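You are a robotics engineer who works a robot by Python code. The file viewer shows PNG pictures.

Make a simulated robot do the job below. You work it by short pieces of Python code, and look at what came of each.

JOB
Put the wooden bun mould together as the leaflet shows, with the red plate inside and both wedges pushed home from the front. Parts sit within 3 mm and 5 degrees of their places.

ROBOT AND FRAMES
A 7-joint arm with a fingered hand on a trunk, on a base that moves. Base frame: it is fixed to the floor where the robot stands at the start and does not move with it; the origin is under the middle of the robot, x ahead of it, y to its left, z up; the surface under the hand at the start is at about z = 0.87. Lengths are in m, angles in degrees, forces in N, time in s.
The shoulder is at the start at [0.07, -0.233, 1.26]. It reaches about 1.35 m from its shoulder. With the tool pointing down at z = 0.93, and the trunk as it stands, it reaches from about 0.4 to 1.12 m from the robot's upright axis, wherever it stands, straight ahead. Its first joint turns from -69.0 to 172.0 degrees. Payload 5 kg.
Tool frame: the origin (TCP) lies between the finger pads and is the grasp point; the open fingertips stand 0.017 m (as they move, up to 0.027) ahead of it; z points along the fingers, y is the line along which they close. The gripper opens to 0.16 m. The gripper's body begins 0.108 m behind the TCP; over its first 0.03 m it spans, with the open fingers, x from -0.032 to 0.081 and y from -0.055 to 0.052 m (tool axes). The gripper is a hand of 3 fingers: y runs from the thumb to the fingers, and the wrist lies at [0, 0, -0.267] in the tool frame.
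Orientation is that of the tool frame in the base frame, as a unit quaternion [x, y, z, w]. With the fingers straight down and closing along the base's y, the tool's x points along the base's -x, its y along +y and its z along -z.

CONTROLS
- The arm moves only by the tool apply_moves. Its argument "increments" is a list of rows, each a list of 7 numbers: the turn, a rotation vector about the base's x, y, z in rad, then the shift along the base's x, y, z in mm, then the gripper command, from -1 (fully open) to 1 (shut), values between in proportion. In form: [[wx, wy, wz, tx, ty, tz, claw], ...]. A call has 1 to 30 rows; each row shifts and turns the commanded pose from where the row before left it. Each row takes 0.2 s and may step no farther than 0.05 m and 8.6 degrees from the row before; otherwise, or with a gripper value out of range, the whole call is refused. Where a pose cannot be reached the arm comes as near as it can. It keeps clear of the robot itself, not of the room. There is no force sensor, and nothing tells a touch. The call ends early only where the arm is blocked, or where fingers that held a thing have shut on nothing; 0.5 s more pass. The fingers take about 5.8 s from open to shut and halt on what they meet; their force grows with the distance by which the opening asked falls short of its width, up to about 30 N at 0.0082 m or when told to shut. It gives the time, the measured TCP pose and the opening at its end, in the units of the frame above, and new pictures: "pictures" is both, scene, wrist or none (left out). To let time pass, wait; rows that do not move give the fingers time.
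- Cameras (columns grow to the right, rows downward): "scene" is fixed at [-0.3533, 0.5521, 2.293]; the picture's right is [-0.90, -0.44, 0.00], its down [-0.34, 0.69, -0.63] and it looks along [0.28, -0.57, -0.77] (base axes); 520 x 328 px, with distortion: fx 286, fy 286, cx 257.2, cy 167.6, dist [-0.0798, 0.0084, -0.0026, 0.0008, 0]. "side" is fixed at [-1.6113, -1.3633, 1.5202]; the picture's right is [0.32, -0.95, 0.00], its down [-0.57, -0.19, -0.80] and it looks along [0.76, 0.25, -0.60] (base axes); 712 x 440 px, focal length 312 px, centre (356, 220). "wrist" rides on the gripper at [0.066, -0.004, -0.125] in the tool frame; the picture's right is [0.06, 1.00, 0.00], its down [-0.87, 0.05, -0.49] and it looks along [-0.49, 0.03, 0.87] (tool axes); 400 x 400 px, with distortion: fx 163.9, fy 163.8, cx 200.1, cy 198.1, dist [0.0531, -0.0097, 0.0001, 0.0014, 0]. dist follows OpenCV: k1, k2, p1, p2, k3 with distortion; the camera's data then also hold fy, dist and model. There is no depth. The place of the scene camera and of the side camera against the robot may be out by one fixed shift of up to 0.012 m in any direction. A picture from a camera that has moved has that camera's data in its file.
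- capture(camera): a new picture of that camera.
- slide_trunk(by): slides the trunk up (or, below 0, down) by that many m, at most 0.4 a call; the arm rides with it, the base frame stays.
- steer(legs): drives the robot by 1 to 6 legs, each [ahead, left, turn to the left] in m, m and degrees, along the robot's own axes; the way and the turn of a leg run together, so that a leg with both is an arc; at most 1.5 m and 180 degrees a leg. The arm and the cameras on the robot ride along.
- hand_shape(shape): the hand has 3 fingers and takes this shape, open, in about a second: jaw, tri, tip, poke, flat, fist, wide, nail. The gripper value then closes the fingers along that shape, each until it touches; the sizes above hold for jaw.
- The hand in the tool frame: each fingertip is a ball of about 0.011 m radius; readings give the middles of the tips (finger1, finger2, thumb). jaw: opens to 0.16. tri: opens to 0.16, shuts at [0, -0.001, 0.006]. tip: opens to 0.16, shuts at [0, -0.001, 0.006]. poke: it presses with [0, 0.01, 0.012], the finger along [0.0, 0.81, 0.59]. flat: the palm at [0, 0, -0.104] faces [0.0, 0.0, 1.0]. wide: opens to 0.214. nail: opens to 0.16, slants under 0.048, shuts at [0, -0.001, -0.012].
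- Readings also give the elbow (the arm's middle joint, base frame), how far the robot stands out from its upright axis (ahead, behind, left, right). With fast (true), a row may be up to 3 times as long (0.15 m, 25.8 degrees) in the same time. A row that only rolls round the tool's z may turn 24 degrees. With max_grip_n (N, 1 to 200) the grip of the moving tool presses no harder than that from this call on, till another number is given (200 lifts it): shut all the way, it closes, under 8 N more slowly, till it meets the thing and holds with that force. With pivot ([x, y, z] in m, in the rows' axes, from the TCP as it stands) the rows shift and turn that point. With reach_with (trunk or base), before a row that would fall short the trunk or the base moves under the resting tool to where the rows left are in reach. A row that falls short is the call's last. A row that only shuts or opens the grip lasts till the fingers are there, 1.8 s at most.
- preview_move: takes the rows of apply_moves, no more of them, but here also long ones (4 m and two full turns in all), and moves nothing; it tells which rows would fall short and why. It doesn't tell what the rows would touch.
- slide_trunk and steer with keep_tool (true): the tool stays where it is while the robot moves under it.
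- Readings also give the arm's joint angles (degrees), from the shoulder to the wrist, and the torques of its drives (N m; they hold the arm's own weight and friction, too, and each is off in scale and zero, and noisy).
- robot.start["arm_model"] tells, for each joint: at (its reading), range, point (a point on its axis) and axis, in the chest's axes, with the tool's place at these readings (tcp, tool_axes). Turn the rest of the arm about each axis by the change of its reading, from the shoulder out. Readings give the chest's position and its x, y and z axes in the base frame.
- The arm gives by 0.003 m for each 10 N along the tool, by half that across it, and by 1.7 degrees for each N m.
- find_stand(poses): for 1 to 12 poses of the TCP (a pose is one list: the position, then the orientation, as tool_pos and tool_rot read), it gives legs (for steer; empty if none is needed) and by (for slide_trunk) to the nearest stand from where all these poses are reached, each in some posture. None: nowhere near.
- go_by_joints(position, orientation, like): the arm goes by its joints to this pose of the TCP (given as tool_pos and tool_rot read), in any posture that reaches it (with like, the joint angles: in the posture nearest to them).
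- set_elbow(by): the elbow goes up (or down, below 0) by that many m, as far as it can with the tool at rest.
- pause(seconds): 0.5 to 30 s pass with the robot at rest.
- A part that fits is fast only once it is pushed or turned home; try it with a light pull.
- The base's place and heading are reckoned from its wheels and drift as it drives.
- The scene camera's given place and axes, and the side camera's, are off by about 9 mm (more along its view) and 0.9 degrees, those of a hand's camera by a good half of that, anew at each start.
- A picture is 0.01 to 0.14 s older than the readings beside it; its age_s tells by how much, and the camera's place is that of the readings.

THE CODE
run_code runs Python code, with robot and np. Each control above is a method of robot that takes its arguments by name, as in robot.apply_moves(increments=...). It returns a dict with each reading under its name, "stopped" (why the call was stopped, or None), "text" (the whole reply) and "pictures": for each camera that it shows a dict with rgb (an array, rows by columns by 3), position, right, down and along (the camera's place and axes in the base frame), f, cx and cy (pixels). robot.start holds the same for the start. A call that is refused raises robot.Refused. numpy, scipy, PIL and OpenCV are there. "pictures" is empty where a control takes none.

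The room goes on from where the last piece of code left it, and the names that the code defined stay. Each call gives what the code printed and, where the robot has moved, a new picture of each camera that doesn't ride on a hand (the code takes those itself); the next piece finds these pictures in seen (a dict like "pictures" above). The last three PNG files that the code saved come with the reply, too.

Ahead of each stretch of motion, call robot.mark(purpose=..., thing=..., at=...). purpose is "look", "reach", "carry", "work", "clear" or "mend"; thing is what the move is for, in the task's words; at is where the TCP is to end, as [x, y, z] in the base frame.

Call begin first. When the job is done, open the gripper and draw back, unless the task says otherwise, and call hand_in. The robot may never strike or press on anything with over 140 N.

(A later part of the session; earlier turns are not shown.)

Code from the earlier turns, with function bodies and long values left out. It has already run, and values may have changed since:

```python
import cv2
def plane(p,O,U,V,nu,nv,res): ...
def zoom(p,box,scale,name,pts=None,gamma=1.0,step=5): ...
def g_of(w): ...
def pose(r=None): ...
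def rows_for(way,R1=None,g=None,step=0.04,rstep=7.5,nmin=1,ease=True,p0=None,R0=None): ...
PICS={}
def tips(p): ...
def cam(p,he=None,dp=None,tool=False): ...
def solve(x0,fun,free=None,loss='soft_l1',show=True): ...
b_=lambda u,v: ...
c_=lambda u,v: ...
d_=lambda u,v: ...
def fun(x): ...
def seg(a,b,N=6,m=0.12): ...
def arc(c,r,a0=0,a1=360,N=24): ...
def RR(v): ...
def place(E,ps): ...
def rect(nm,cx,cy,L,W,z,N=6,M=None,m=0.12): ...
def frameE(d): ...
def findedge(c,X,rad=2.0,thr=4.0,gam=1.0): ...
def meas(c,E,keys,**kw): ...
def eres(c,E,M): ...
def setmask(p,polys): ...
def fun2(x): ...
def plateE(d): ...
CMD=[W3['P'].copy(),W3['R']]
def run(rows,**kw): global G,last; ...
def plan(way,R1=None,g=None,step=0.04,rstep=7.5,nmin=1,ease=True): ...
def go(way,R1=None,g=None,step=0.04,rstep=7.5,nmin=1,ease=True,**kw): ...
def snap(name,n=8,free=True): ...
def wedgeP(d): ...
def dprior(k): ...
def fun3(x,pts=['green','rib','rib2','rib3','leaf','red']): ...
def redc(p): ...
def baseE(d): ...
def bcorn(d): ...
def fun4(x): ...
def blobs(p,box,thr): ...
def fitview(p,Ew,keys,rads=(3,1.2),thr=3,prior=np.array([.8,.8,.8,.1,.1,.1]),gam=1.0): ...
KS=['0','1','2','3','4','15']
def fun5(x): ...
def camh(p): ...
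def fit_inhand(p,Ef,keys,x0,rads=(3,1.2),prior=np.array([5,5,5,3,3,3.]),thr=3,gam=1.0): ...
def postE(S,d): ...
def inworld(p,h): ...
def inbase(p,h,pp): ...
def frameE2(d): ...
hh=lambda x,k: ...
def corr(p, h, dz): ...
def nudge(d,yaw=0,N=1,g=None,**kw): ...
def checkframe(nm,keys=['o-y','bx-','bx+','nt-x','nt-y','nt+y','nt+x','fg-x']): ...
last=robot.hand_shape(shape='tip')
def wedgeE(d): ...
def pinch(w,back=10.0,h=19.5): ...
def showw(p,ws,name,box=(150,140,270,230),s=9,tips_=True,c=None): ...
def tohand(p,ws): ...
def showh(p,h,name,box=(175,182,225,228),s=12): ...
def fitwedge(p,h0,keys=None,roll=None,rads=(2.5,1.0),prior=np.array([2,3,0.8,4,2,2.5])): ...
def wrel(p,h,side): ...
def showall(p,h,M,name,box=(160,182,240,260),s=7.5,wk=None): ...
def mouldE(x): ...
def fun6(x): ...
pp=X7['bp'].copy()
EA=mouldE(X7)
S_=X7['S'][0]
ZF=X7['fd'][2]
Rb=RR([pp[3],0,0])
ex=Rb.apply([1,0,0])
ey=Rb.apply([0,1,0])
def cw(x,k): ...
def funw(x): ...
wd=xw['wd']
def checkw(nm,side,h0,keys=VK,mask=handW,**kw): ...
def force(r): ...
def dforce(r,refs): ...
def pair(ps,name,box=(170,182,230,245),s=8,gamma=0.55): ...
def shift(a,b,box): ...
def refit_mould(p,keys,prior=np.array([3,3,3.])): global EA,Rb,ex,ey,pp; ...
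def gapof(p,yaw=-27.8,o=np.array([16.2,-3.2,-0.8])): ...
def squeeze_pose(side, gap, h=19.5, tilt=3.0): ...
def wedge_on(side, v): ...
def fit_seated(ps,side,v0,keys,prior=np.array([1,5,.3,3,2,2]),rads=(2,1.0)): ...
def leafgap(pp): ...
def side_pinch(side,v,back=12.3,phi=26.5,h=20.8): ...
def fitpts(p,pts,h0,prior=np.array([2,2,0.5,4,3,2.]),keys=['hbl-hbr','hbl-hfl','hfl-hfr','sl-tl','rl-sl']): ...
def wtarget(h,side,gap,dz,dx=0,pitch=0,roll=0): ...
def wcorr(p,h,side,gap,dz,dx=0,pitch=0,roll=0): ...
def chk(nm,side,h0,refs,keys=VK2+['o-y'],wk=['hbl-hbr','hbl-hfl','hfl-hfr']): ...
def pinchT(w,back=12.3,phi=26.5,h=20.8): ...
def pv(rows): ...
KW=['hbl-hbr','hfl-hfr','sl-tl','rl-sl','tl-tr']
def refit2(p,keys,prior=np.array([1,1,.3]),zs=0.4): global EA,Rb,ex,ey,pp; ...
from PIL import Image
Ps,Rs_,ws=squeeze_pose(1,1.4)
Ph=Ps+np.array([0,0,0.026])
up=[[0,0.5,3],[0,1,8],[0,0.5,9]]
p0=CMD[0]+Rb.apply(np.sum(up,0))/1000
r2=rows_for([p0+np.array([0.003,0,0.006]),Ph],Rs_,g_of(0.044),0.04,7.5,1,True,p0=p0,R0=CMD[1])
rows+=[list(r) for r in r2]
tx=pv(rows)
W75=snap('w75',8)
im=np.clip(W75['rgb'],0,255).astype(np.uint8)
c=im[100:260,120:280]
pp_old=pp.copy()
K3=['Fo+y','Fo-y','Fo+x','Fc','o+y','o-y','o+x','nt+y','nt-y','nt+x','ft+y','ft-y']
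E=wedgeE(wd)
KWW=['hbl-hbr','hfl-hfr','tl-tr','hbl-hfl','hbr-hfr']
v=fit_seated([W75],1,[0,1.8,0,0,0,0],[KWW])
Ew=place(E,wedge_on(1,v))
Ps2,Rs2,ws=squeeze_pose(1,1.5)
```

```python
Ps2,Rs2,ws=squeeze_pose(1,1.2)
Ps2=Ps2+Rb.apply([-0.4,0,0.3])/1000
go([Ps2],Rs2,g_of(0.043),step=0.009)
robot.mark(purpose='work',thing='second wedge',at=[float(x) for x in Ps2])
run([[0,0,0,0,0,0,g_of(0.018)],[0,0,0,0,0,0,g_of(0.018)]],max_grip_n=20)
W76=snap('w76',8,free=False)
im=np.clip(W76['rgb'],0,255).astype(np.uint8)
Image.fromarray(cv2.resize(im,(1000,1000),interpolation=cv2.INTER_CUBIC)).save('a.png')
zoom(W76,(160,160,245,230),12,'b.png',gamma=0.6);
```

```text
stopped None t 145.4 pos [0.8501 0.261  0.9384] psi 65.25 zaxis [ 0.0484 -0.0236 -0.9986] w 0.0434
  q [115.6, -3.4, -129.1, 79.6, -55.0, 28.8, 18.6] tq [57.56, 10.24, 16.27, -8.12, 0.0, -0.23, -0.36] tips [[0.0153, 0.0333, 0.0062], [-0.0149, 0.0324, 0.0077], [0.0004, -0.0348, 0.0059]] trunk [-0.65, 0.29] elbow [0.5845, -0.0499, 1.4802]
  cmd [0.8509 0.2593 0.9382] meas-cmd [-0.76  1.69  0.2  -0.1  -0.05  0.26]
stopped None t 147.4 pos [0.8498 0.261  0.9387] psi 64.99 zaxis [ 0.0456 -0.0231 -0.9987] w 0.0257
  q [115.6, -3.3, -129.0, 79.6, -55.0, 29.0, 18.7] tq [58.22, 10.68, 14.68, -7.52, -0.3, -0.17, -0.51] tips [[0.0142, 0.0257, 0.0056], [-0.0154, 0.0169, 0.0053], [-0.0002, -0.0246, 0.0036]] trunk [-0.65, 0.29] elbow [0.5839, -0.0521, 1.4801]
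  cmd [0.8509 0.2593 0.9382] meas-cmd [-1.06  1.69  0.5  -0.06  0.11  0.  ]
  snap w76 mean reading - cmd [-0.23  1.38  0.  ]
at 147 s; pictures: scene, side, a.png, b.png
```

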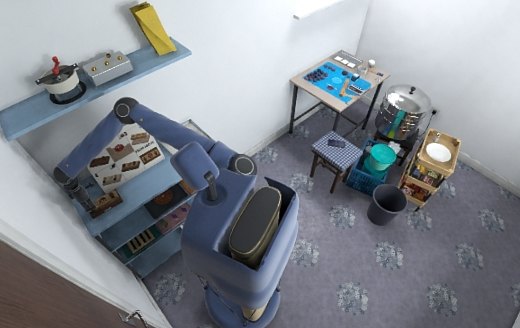

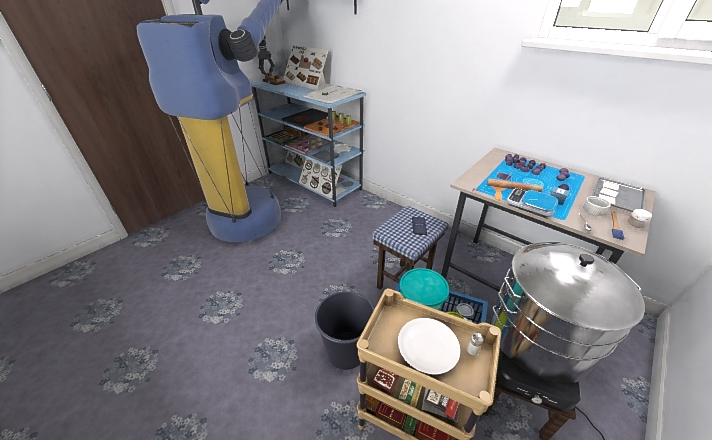

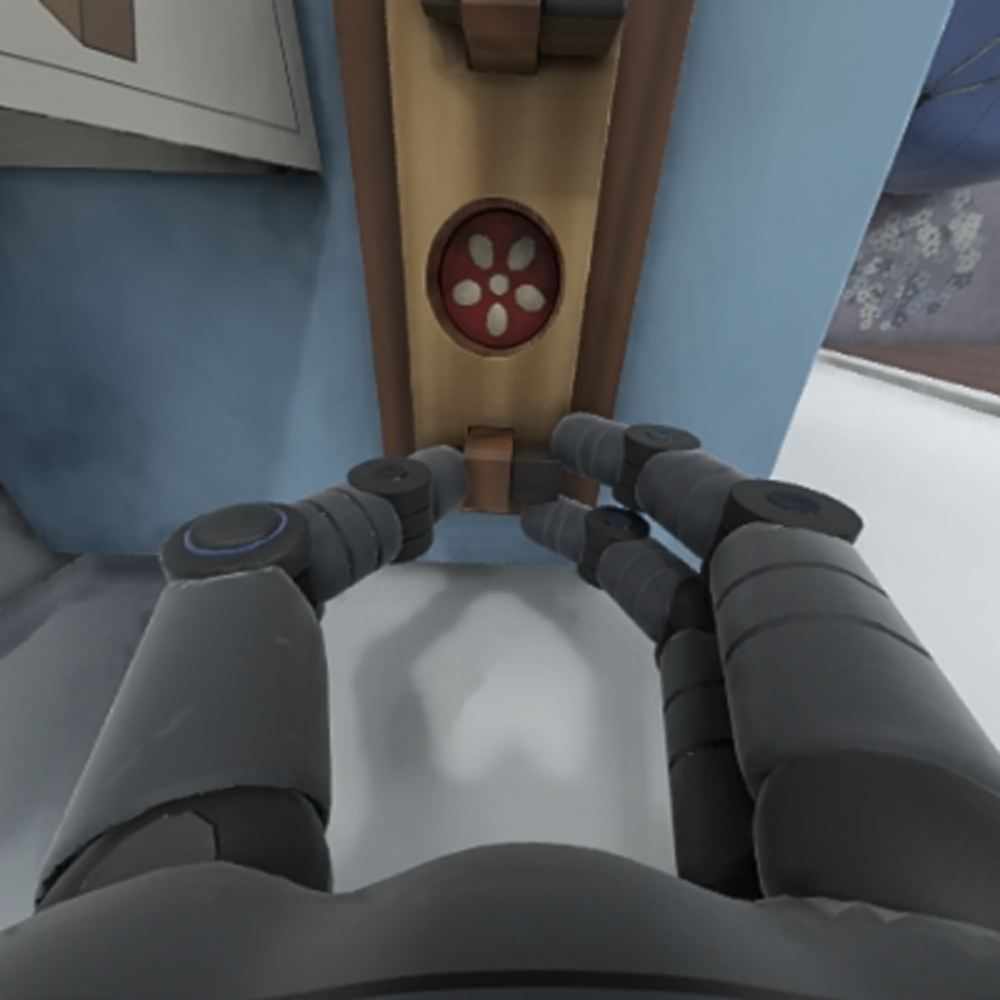

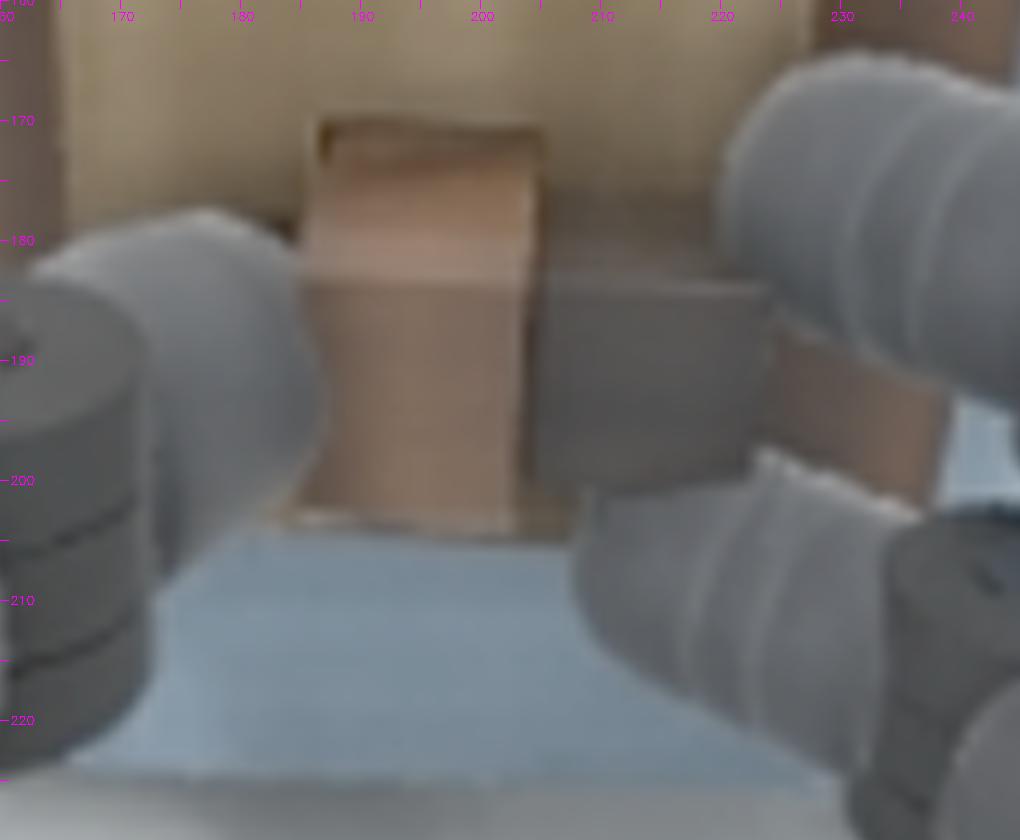

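```python
pp_old=pp.copy()
K4=['Fo+y','Fo-y','Fo+x','Fc','o+y','o-y','nt+y','nt+x']
M=refit2(W76,K4,prior=np.array([2,2,1.]))
print(pp,pp-pp_old)
def topview(p,side,z,name=None,res=0.05):
    c=cam(p,dp=p['dp'])
    O=(pp[:3]+Rb.apply([side*S_-20,-25,ZF+z]))/1000
    im=plane(c,O,ey,ex,int(60/res),int(40/res),res/1000)
    im=(255*(np.clip(im,0,255)/255.)**0.6).astype(np.uint8).copy()
    for a in range(-25,36,5):
        U=int((a+25)/res);cv2.line(im,(U,0),(U,10),(255,0,255),1);cv2.putText(im,str(a),(U-8,24),0,0.45,(255,0,255),1)
    for a in range(-20,21,5):
        V=int((a+20)/res);cv2.line(im,(0,V),(10,V),(255,0,255),1);cv2.putText(im,str(a),(12,V+4),0,0.45,(255,0,255),1)
    if name: Image.fromarray(im).save(name)
    return im
topview(W76,1,19.5,'a.png')
P,R=pose()
for t in last['fingertips']:
    print(Rb.inv().apply((W76['P']+W76['R'].apply(t))*1000-pp[:3])-[S_,0,ZF])
```

```text
rms 0.41 109
  m [832.   202.27  65.95] +- [0.62 0.71 0.13]
  d [ 0.09 -0.04 -0.29  0.02 -0.01 -0.01] +- [0.58 0.58 0.18 0.09 0.1  0.1 ]
  fo [-0.  -0.4] +- [0.49 0.11]
[832.00255569 202.27397186 893.02748731  65.95171608] [-1.01385607  0.43733042  0.          0.96030613]
[-12.86135779  32.41125538  16.50365667]
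[16.58520543 23.13322963 17.21650519]
[  0.68489013 -17.96116452  21.03890544]
at 147 s; pictures: a.png
```

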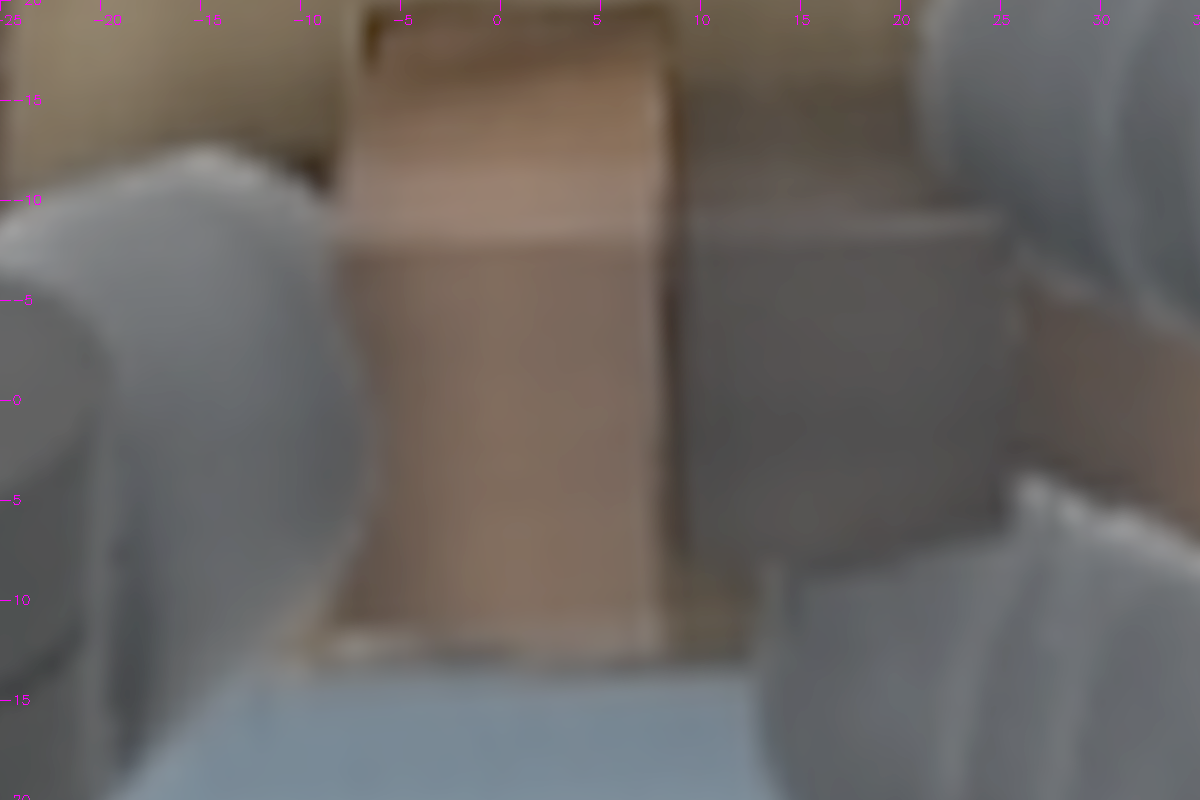

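```python
robot.mark(purpose='clear',thing='second wedge',at=[float(x) for x in CMD[0]])
run([[0,0,0,0,0,0,g_of(0.039)]])
W77=snap('w77',10)
pp_old=pp.copy()
M=refit2(W77,K3,prior=np.array([2,2,1.]))
print(pp,pp-pp_old)
v=fit_seated([W77],1,[-0.5,0.6,0,2,0,0],[KWW]);print(v)
topview(W77,1,19.5,'a.png')
Ew=place(E,wedge_on(1,v))
zoom(cam(W77,dp=W77['dp']),(160,160,245,220),12,'b.png',gamma=0.6)
zoom(cam(W77,dp=W77['dp']),(160,160,245,220),12,'c.png',pts=[EA[k] for k in K3]+[Ew[k] for k in Ew],gamma=0.6);
```

```text
stopped None t 148.8 pos [0.8501 0.2603 0.9393] psi 65.16 zaxis [ 0.049  -0.0209 -0.9986] w 0.0409
  q [115.7, -3.3, -129.0, 79.6, -55.0, 28.9, 18.6] tq [56.96, 8.19, 15.04, -7.99, 0.18, 0.11, -0.44] tips [[0.0156, 0.0299, 0.0058], [-0.0155, 0.0307, 0.0062], [-0.0002, -0.0305, 0.004]] trunk [-0.65, 0.29] elbow [0.5872, -0.0516, 1.4798]
  cmd [0.8509 0.2593 0.9382] meas-cmd [-0.76  0.99  1.1   0.06 -0.09  0.16]
  snap w77 mean reading - cmd [0.05 0.85 0.76]
rms 0.59 142
  m [832.56 202.26  65.87] +- [0.59 0.58 0.12]
  d [-0.05  0.    0.4  -0.08 -0.03 -0.  ] +- [0.57 0.57 0.17 0.09 0.09 0.1 ]
  fo [-0.47 -0.36] +- [0.12 0.1 ]
[832.56127717 202.26306131 893.02748731  65.86877759] [ 0.55872148 -0.01091055  0.         -0.08293849]
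rms 0.92 41
  v [-1.8   1.26 -0.06  4.2   3.09 -3.26] +- [0.52 0.2  0.3  1.21 0.68 1.27]
[-1.8044948   1.25565105 -0.05588655  4.19991358  3.08635806 -3.26026206]
at 149 s; pictures: scene, side, a.png, b.png, c.png
```

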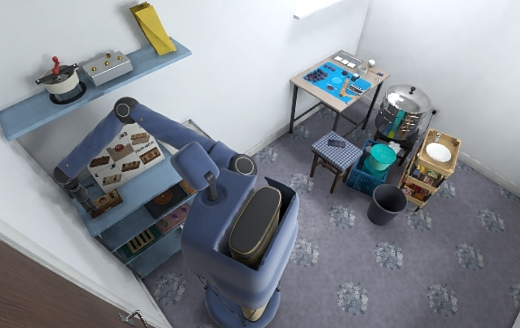

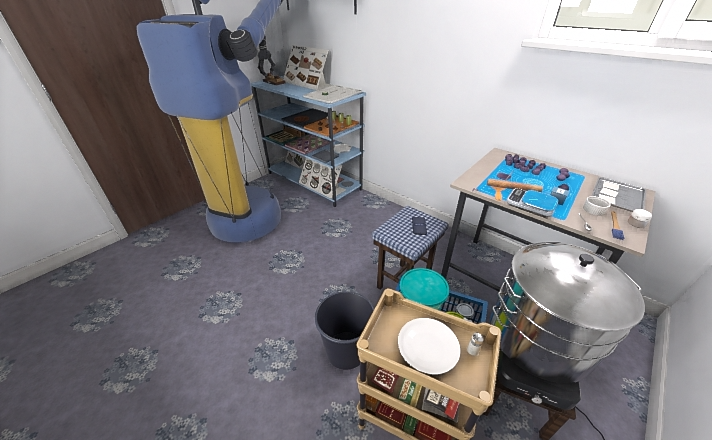

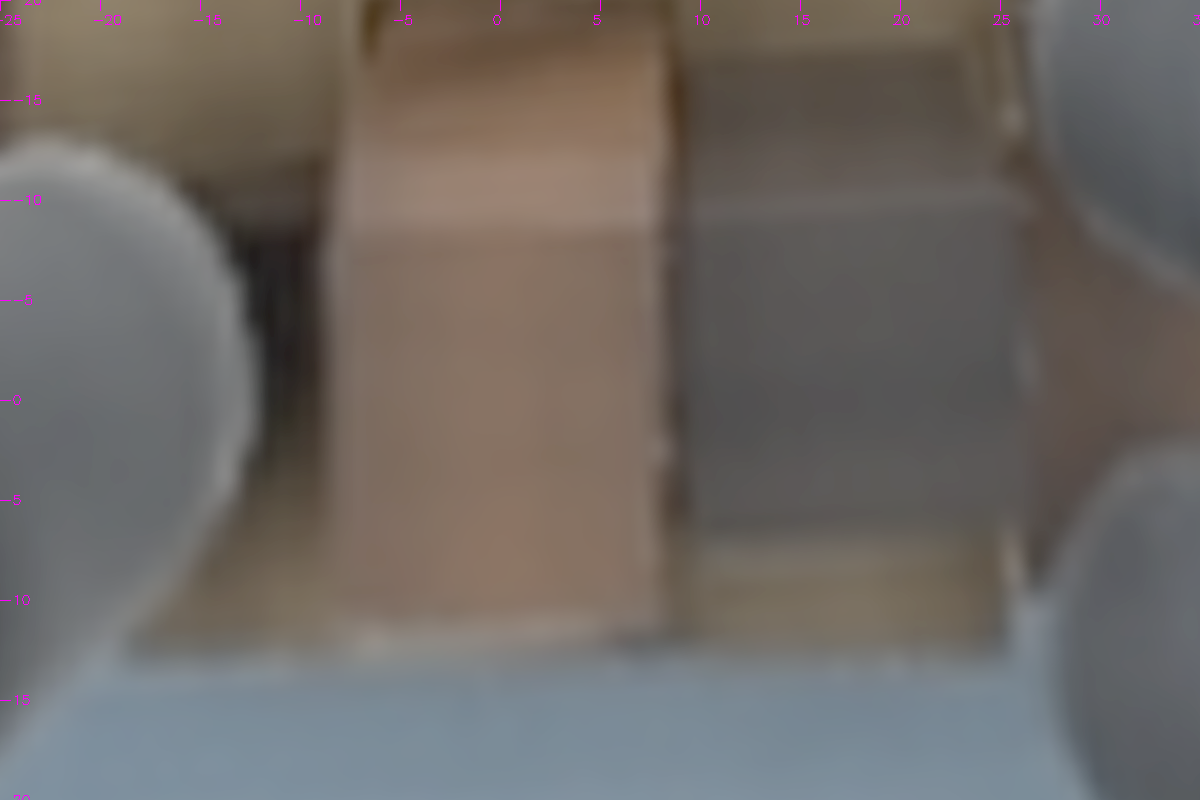

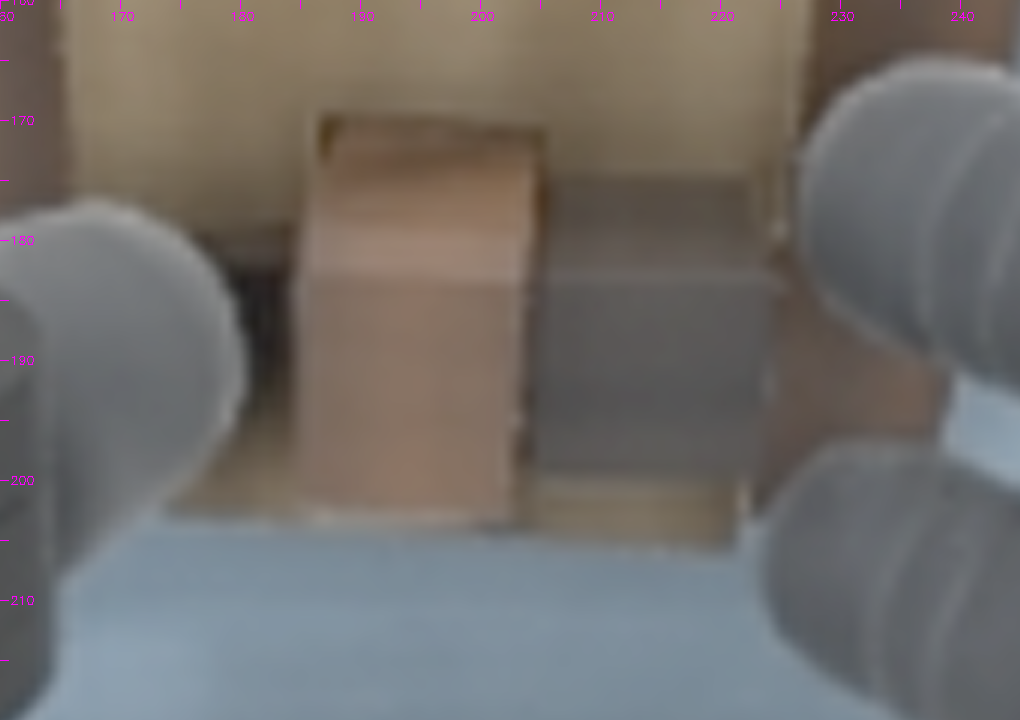

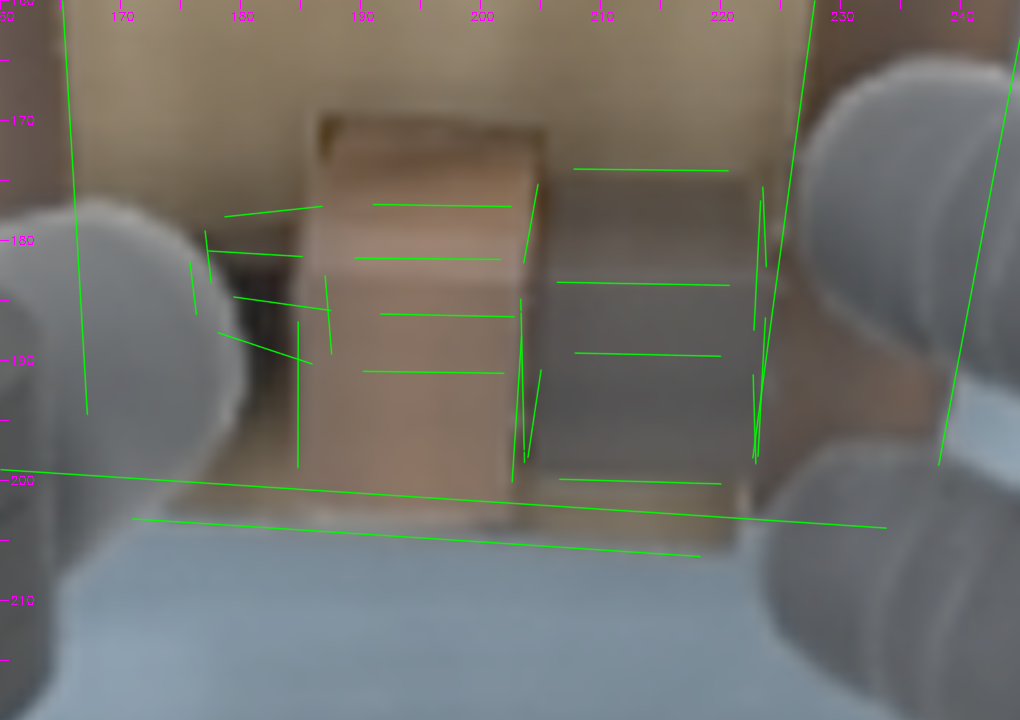

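```python
c_=[(k,p['r']['clock']) for k,p in PICS.items() if 'r' in p and 76<p['r']['clock']<108];print(c_)
ks=[k for k,t in c_ if abs(t-81.8)<0.2 or abs(t-80.4)<0.2]
ims=[zoom(PICS[k],(172,168,236,210),9,None,gamma=0.55) for k in ks[:2]]+[zoom(p,(172,168,236,210),9,None,gamma=0.55) for p in (W76,W77)]
while len(ims)<4: ims.insert(0,ims[0])
Image.fromarray(np.vstack([np.hstack(ims[:2]),np.hstack(ims[2:])])).save('a.png')
```

```text
[('41', 77.1), ('42', 78.5), ('43', 80.4), ('44', 81.8), ('45', 85.1), ('46', 86.4), ('47', 87.7), ('48', 89.2), ('49', 91.5), ('50', 95.6), ('51', 97.0), ('52', 104.0), ('53', 106.5)]
at 149 s; pictures: a.png
```

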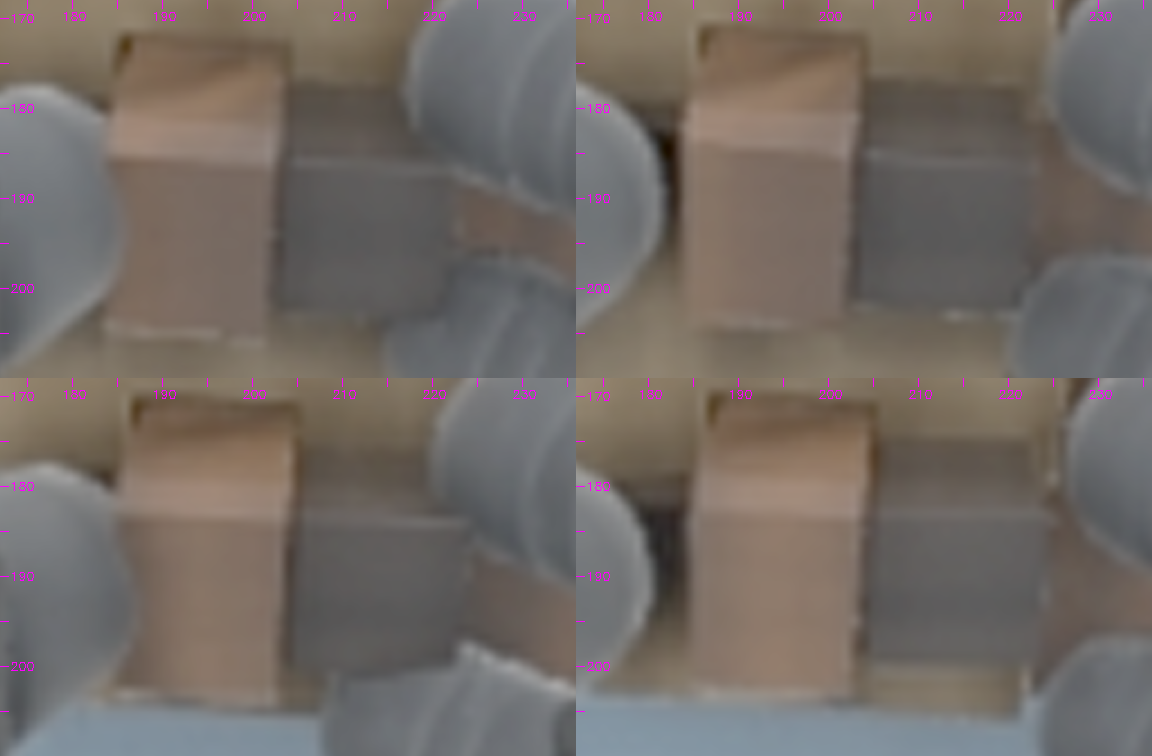

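```python
d=Rb.apply([-3.8,0,-0.6])
robot.mark(purpose='work',thing='second wedge',at=[float(x) for x in CMD[0]+d/1000])
run([[0,0,np.radians(0.9),*d,g_of(0.039)],[0,0,0,0,0,0,g_of(0.018)],[0,0,0,0,0,0,g_of(0.018)]],max_grip_n=20)
W78=snap('w78',10,free=False)
ims=[zoom(p,(172,168,236,210),9,None,gamma=0.55) for p in (PICS['43'],PICS['44'],W76,W78)]
Image.fromarray(np.vstack([np.hstack(ims[:2]),np.hstack(ims[2:])])).save('a.png')
```

```text
stopped None t 150.3 pos [0.8487 0.257  0.9387] psi 66.08 zaxis [ 0.0464 -0.0199 -0.9987] w 0.0263
  q [115.8, -2.9, -129.1, 80.1, -54.7, 28.8, 17.7] tq [56.34, 9.56, 14.69, -5.94, -0.28, 0.82, -0.32] tips [[0.0144, 0.0151, 0.0046], [-0.0149, 0.0271, 0.0063], [0.0002, -0.0216, 0.0038]] trunk [-0.65, 0.29] elbow [0.5847, -0.0535, 1.4819]
  cmd [0.8493 0.2558 0.9376] meas-cmd [-0.61  1.16  1.1   0.07  0.08  0.19]
  snap w78 mean reading - cmd [0.76 0.31 0.7 ]
at 150 s; pictures: scene, side, a.png
```

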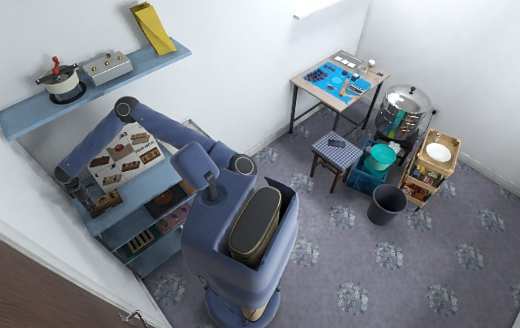

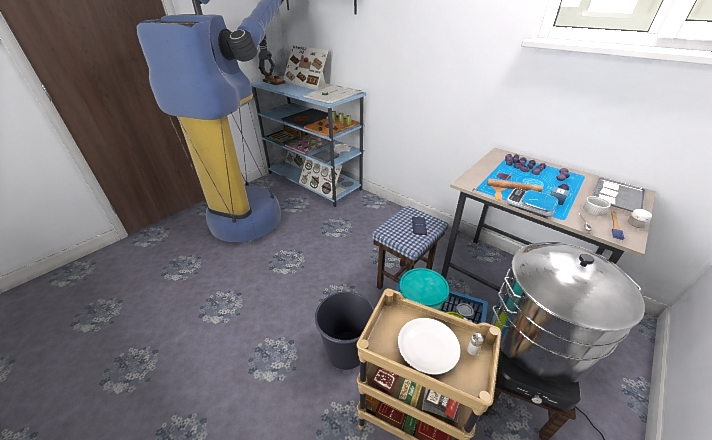

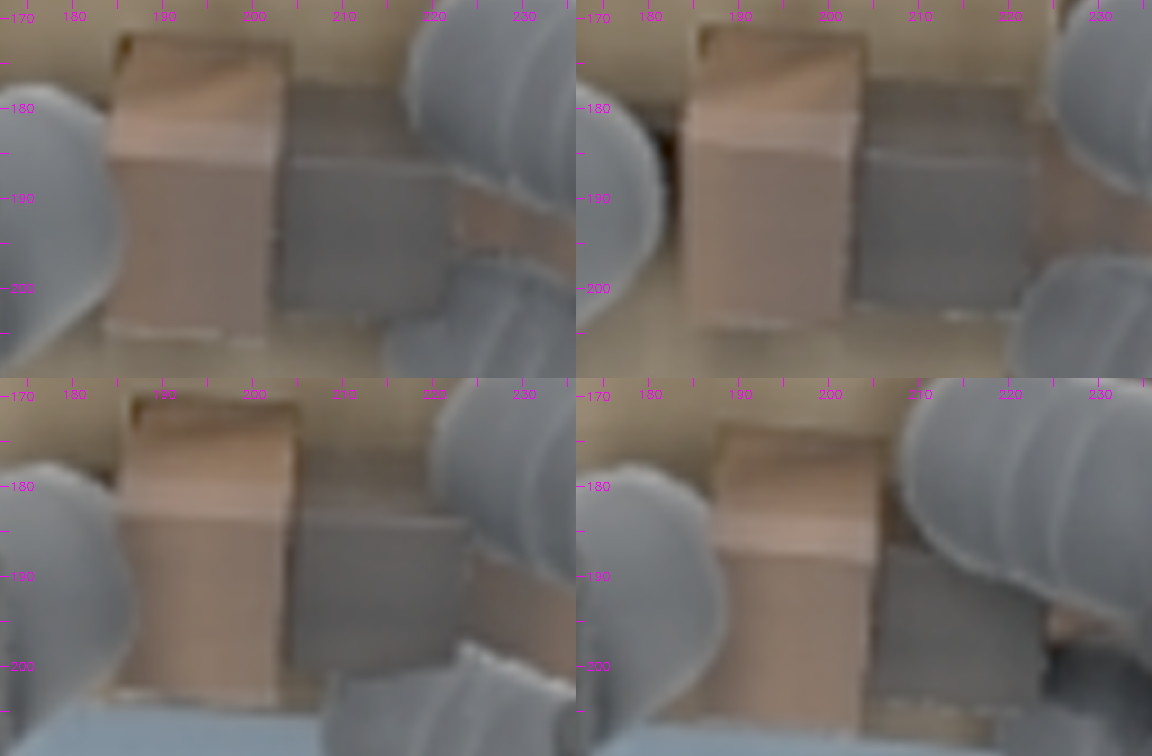

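```python
robot.mark(purpose='clear',thing='second wedge',at=[float(x) for x in CMD[0]])
run([[0,0,0,0,0,0,g_of(0.042)]])
W79=snap('w79',10)
pp_old=pp.copy()
M=refit2(W79,K3,prior=np.array([2,2,1.]))
M=refit2(W79,K3,prior=np.array([2,2,1.]))
print(pp,pp-pp_old)
v=fit_seated([W79],1,[-0.8,0.4,0,0,0,0],[KWW],prior=np.array([1,5,.3,3,.5,.5]));print(v)
topview(W79,1,19.5,'b.png')
ims=[zoom(p,(172,168,236,210),9,None,gamma=0.55) for p in (PICS['44'],W77,W78,W79)]
Image.fromarray(np.vstack([np.hstack(ims[:2]),np.hstack(ims[2:])])).save('a.png')
im=np.clip(W79['rgb'],0,255).astype(np.uint8)
Image.fromarray(cv2.resize(im,(1000,1000),interpolation=cv2.INTER_CUBIC)).save('c.png')
```

```text
stopped None t 151.5 pos [0.8492 0.2563 0.9375] psi 66.24 zaxis [ 0.0481 -0.0188 -0.9987] w 0.0423
  q [115.8, -2.9, -129.1, 80.2, -54.7, 28.7, 17.9] tq [56.64, 9.19, 15.77, -8.61, 0.11, 0.11, -0.51] tips [[0.0149, 0.0312, 0.0057], [-0.0153, 0.0323, 0.0067], [0.0003, -0.0334, 0.0045]] trunk [-0.65, 0.29] elbow [0.5847, -0.0535, 1.4819]
  cmd [0.8493 0.2558 0.9376] meas-cmd [-0.11  0.46 -0.1   0.13 -0.01  0.35]
  snap w79 mean reading - cmd [0.4  0.74 0.53]
rms 0.53 139
  m [832.29 202.23  65.98] +- [0.59 0.58 0.12]
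  d [ 0.02  0.    0.81  0.02 -0.   -0.  ] +- [0.57 0.57 0.17 0.09 0.08 0.1 ]
  fo [-0.34 -0.44] +- [0.12 0.09]
rms 0.53 139
  m [832.27 202.23  65.99] +- [0.59 0.58 0.12]
  d [ 0.    0.    0.81  0.02 -0.    0.  ] +- [0.57 0.57 0.17 0.09 0.08 0.1 ]
  fo [-0.34 -0.44] +- [0.12 0.09]
[832.27241016 202.22840682 893.02748731  65.98570449] [-0.28886701 -0.0346545   0.          0.1169269 ]
rms 0.87 40
  v [-0.03  0.58 -0.02 -0.83  1.21  0.09] +- [0.32 0.2  0.29 1.21 0.7  0.49]
[-0.02984978  0.58187402 -0.01726945 -0.83081529  1.21259111  0.09376763]
at 152 s; pictures: scene, side, b.png, a.png, c.png
```

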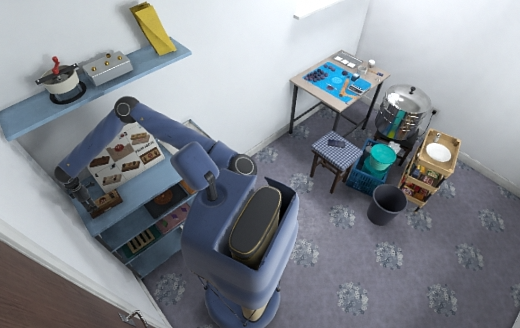

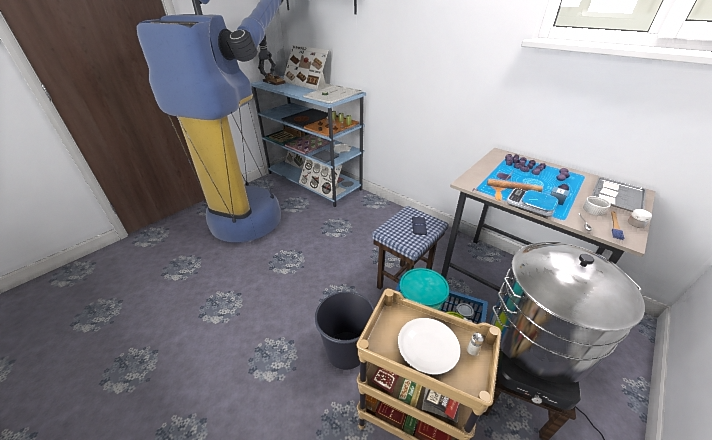

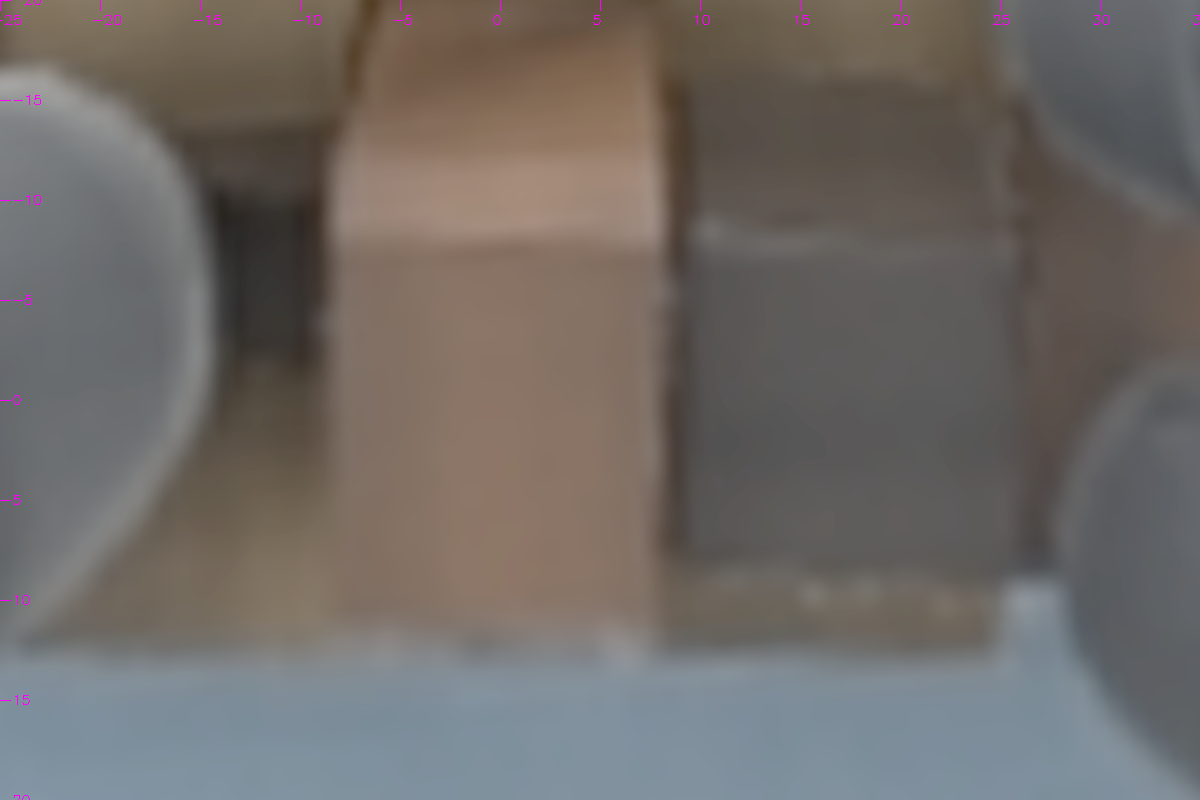

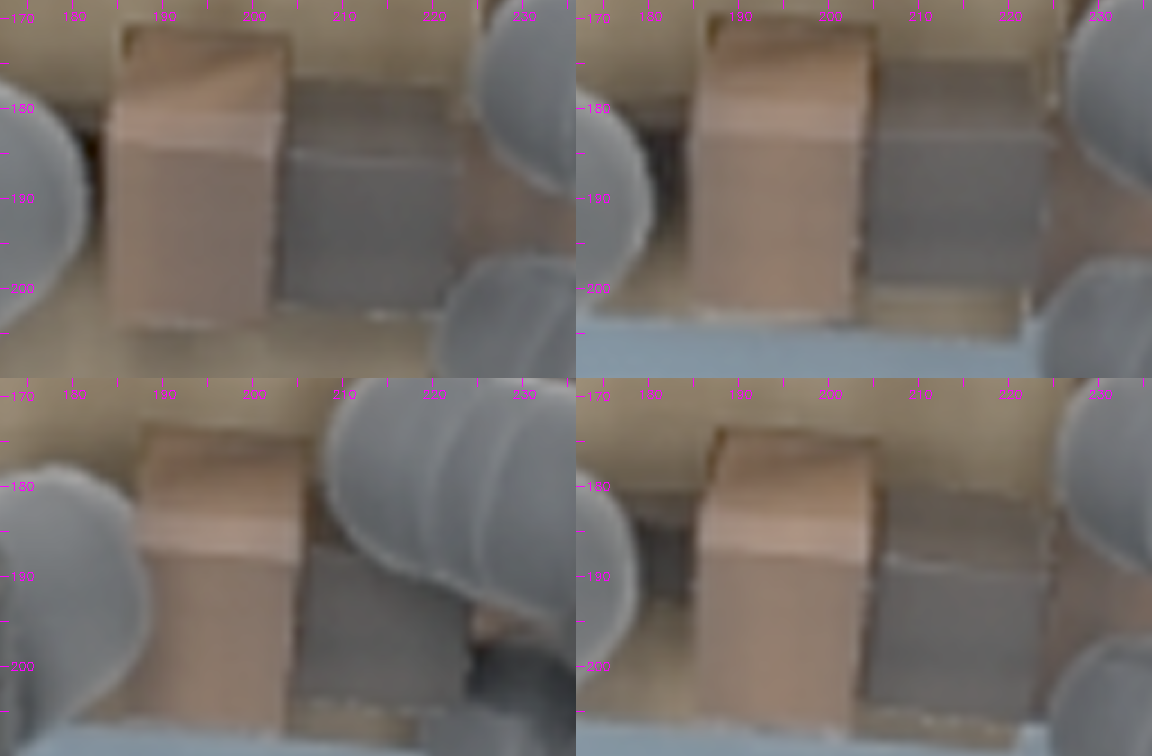

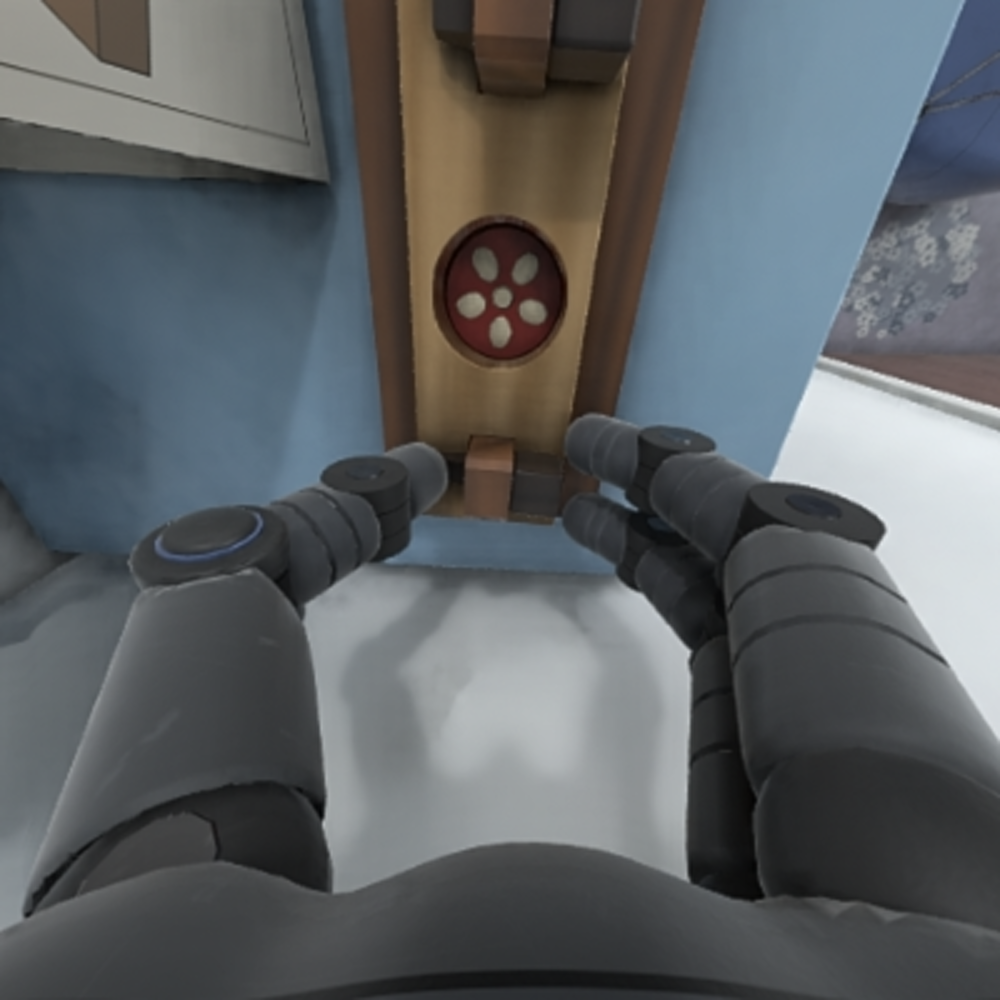

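```python
Pend=(pp[:3]+Rb.apply([0,105,0]))/1000;Pend[2]=1.005
robot.mark(purpose='clear',thing='bun mould',at=[float(x) for x in Pend])
up=[[0,0,4],[0,0,10],[0,1,14]]
rows=[[0,0,0,*Rb.apply(d),g_of(w)] for d,w in zip(up,(0.046,0.05,0.055))]
p0=CMD[0]+Rb.apply(np.sum(up,0))/1000
p1=p0+np.array([0,0,0.04])
n=14
s=np.array([np.sin(np.pi/2*(i/n)) for i in range(n+1)])
pts=np.array([(1-t)**2*p0+2*t*(1-t)*p1+t*t*Pend for t in s])
for i in range(n):
    rows.append([0,0,0,*((pts[i+1]-pts[i])*1000),g_of(0.055+(0.16-0.055)*(i+1)/n)])
print(np.round(rows,2))
tx=pv(rows);print(tx)
assert 'every row is in reach' in tx
run(rows,max_grip_n=200)
W80=snap('w80',12)
im=np.clip(W80['rgb'],0,255).astype(np.uint8)
Image.fromarray(cv2.resize(im,(1000,1000),interpolation=cv2.INTER_CUBIC)).save('c.png')
```

```text
[[  0.     0.     0.     0.     0.     4.     0.43]
 [  0.     0.     0.     0.     0.    10.     0.38]
 [  0.     0.     0.    -0.91   0.41  14.     0.31]
 [  0.     0.     0.    -1.4   -0.14   8.45   0.22]
 [  0.     0.     0.    -4.14  -0.42   7.34   0.12]
 [  0.     0.     0.    -6.67  -0.67   6.2    0.03]
 [  0.     0.     0.    -8.87  -0.89   5.07  -0.06]
 [  0.     0.     0.   -10.62  -1.07   4.    -0.16]
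 [  0.     0.     0.   -11.84  -1.19   3.03  -0.25]
 [  0.     0.     0.   -12.47  -1.26   2.17  -0.34]
 [  0.     0.     0.   -12.47  -1.26   1.46  -0.44]
 [  0.     0.     0.   -11.84  -1.19   0.9   -0.53]
 [  0.     0.     0.   -10.62  -1.07   0.49  -0.62]
 [  0.     0.     0.    -8.87  -0.89   0.22  -0.72]
 [  0.     0.     0.    -6.67  -0.67   0.06  -0.81]
 [  0.     0.     0.    -4.14  -0.42   0.    -0.91]
 [  0.     0.     0.    -1.4   -0.14  -0.01  -1.  ]]
every row is in reach
fingertips at the last pose, as now bent (base frame): [[0.702, 0.244, 0.997], [0.714, 0.272, 0.997], [0.767, 0.232, 1.001]]
stopped None t 155.3 pos [0.7373 0.245  1.0058] psi 66.17 zaxis [ 0.0491 -0.0205 -0.9986] w 0.1593
  q [123.3, 2.8, -122.5, 98.1, -56.8, 26.0, 27.8] tq [50.9, 9.14, 15.62, -7.17, -0.2, -0.1, -0.14] tips [[0.0146, 0.0913, 0.0057], [-0.0144, 0.091, 0.0061], [0.0002, -0.0923, 0.0041]] trunk [-0.65, 0.29] elbow [0.5516, -0.1084, 1.5529]
  cmd [0.7364 0.245  1.005 ] meas-cmd [ 0.94  0.04  0.8   0.04 -0.07  0.28]
  snap w80 mean reading - cmd [1.28 0.08 0.57]
at 155 s; pictures: scene, side, c.png
```

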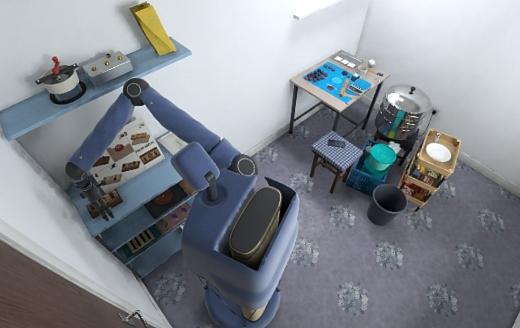

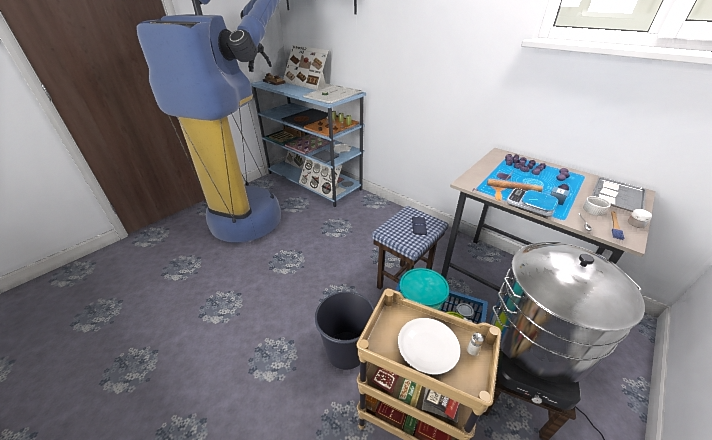

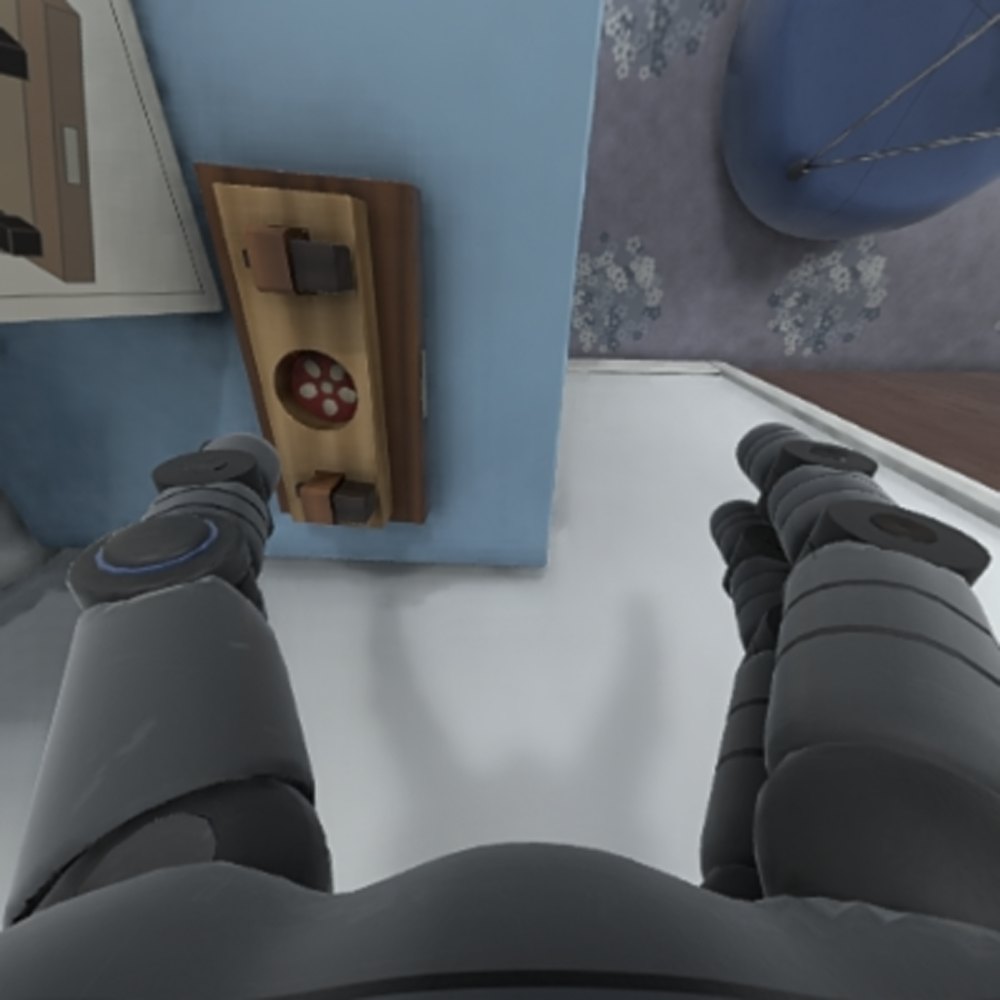

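```python
pp_old=pp.copy()
K5=['Fo+y','Fo-y','Fo+x','Fo-x','Fc','o+y','o-y','o-x','nt-y','ft-y','nt+y','ft+y']
M=refit2(W80,K5,prior=np.array([1,1,.5]))
print(pp,pp-pp_old)
pts=[]
for side in (-1,1):
    Ew=place(E,wedge_on(side,np.zeros(6)))
    pts+=[Ew[k] for k in ['hbl-hbr','hfl-hfr','tl-tr','hbl-hfl','hbr-hfr','gbl-gbr']]
    c_=cam(W80,dp=W80['dp'])
    x={'v':np.zeros(6)}
    for rad in (2,1.2):
        Mw=meas(c_,place(E,wedge_on(side,x['v'])),['hfl-hfr','hbl-hfl','hbr-hfr','gbl-gbr','hbl-hbr'],rad=rad,thr=1.0)
        x=solve(x,lambda x:np.r_[x['v']/np.array([2,5,.3,4,.5,.5]),eres(c_,place(E,wedge_on(side,x['v'])),Mw)/0.4],show=rad==1.2)
a=zoom(cam(W80,dp=W80['dp']),(75,60,180,220),6,None,gamma=0.6)
b=zoom(cam(W80,dp=W80['dp']),(75,60,180,220),6,None,pts=pts,gamma=0.6)
Image.fromarray(np.hstack([a,b])).save('a.png')
s0=robot.start['pictures'];
A=np.hstack([s0['scene']['rgb'][:300,:260],seen['scene']['rgb'][:300,:260]])
Image.fromarray(cv2.resize(A,None,fx=2.5,fy=2.5,interpolation=cv2.INTER_CUBIC)).save('b.png')
A=np.hstack([s0['side']['rgb'][20:220,220:400],seen['side']['rgb'][20:220,220:400]])
Image.fromarray(cv2.resize(A,None,fx=3.5,fy=3.5,interpolation=cv2.INTER_CUBIC)).save('c.png')
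```

```text
rms 0.62 166
  m [832.53 202.41  65.8 ] +- [0.56 0.56 0.13]
  d [-0.09 -0.06  0.28  0.   -0.11  0.  ] +- [0.52 0.52 0.31 0.09 0.13 0.1 ]
  fo [-0.23 -0.62] +- [0.17 0.14]
[832.53128874 202.40794222 893.02748731  65.79884034] [ 0.25887858  0.17953541  0.         -0.18686415]
rms 1.07 39
  v [ 0.33  0.26  0.03 -1.19 -0.27  0.04] +- [0.36 0.25 0.3  1.34 0.51 0.5 ]
rms 1.22 38
  v [-0.06  0.4  -0.    0.84  0.18  0.04] +- [0.51 0.27 0.3  1.97 0.5  0.49]
at 155 s; pictures: a.png, b.png, c.png
```

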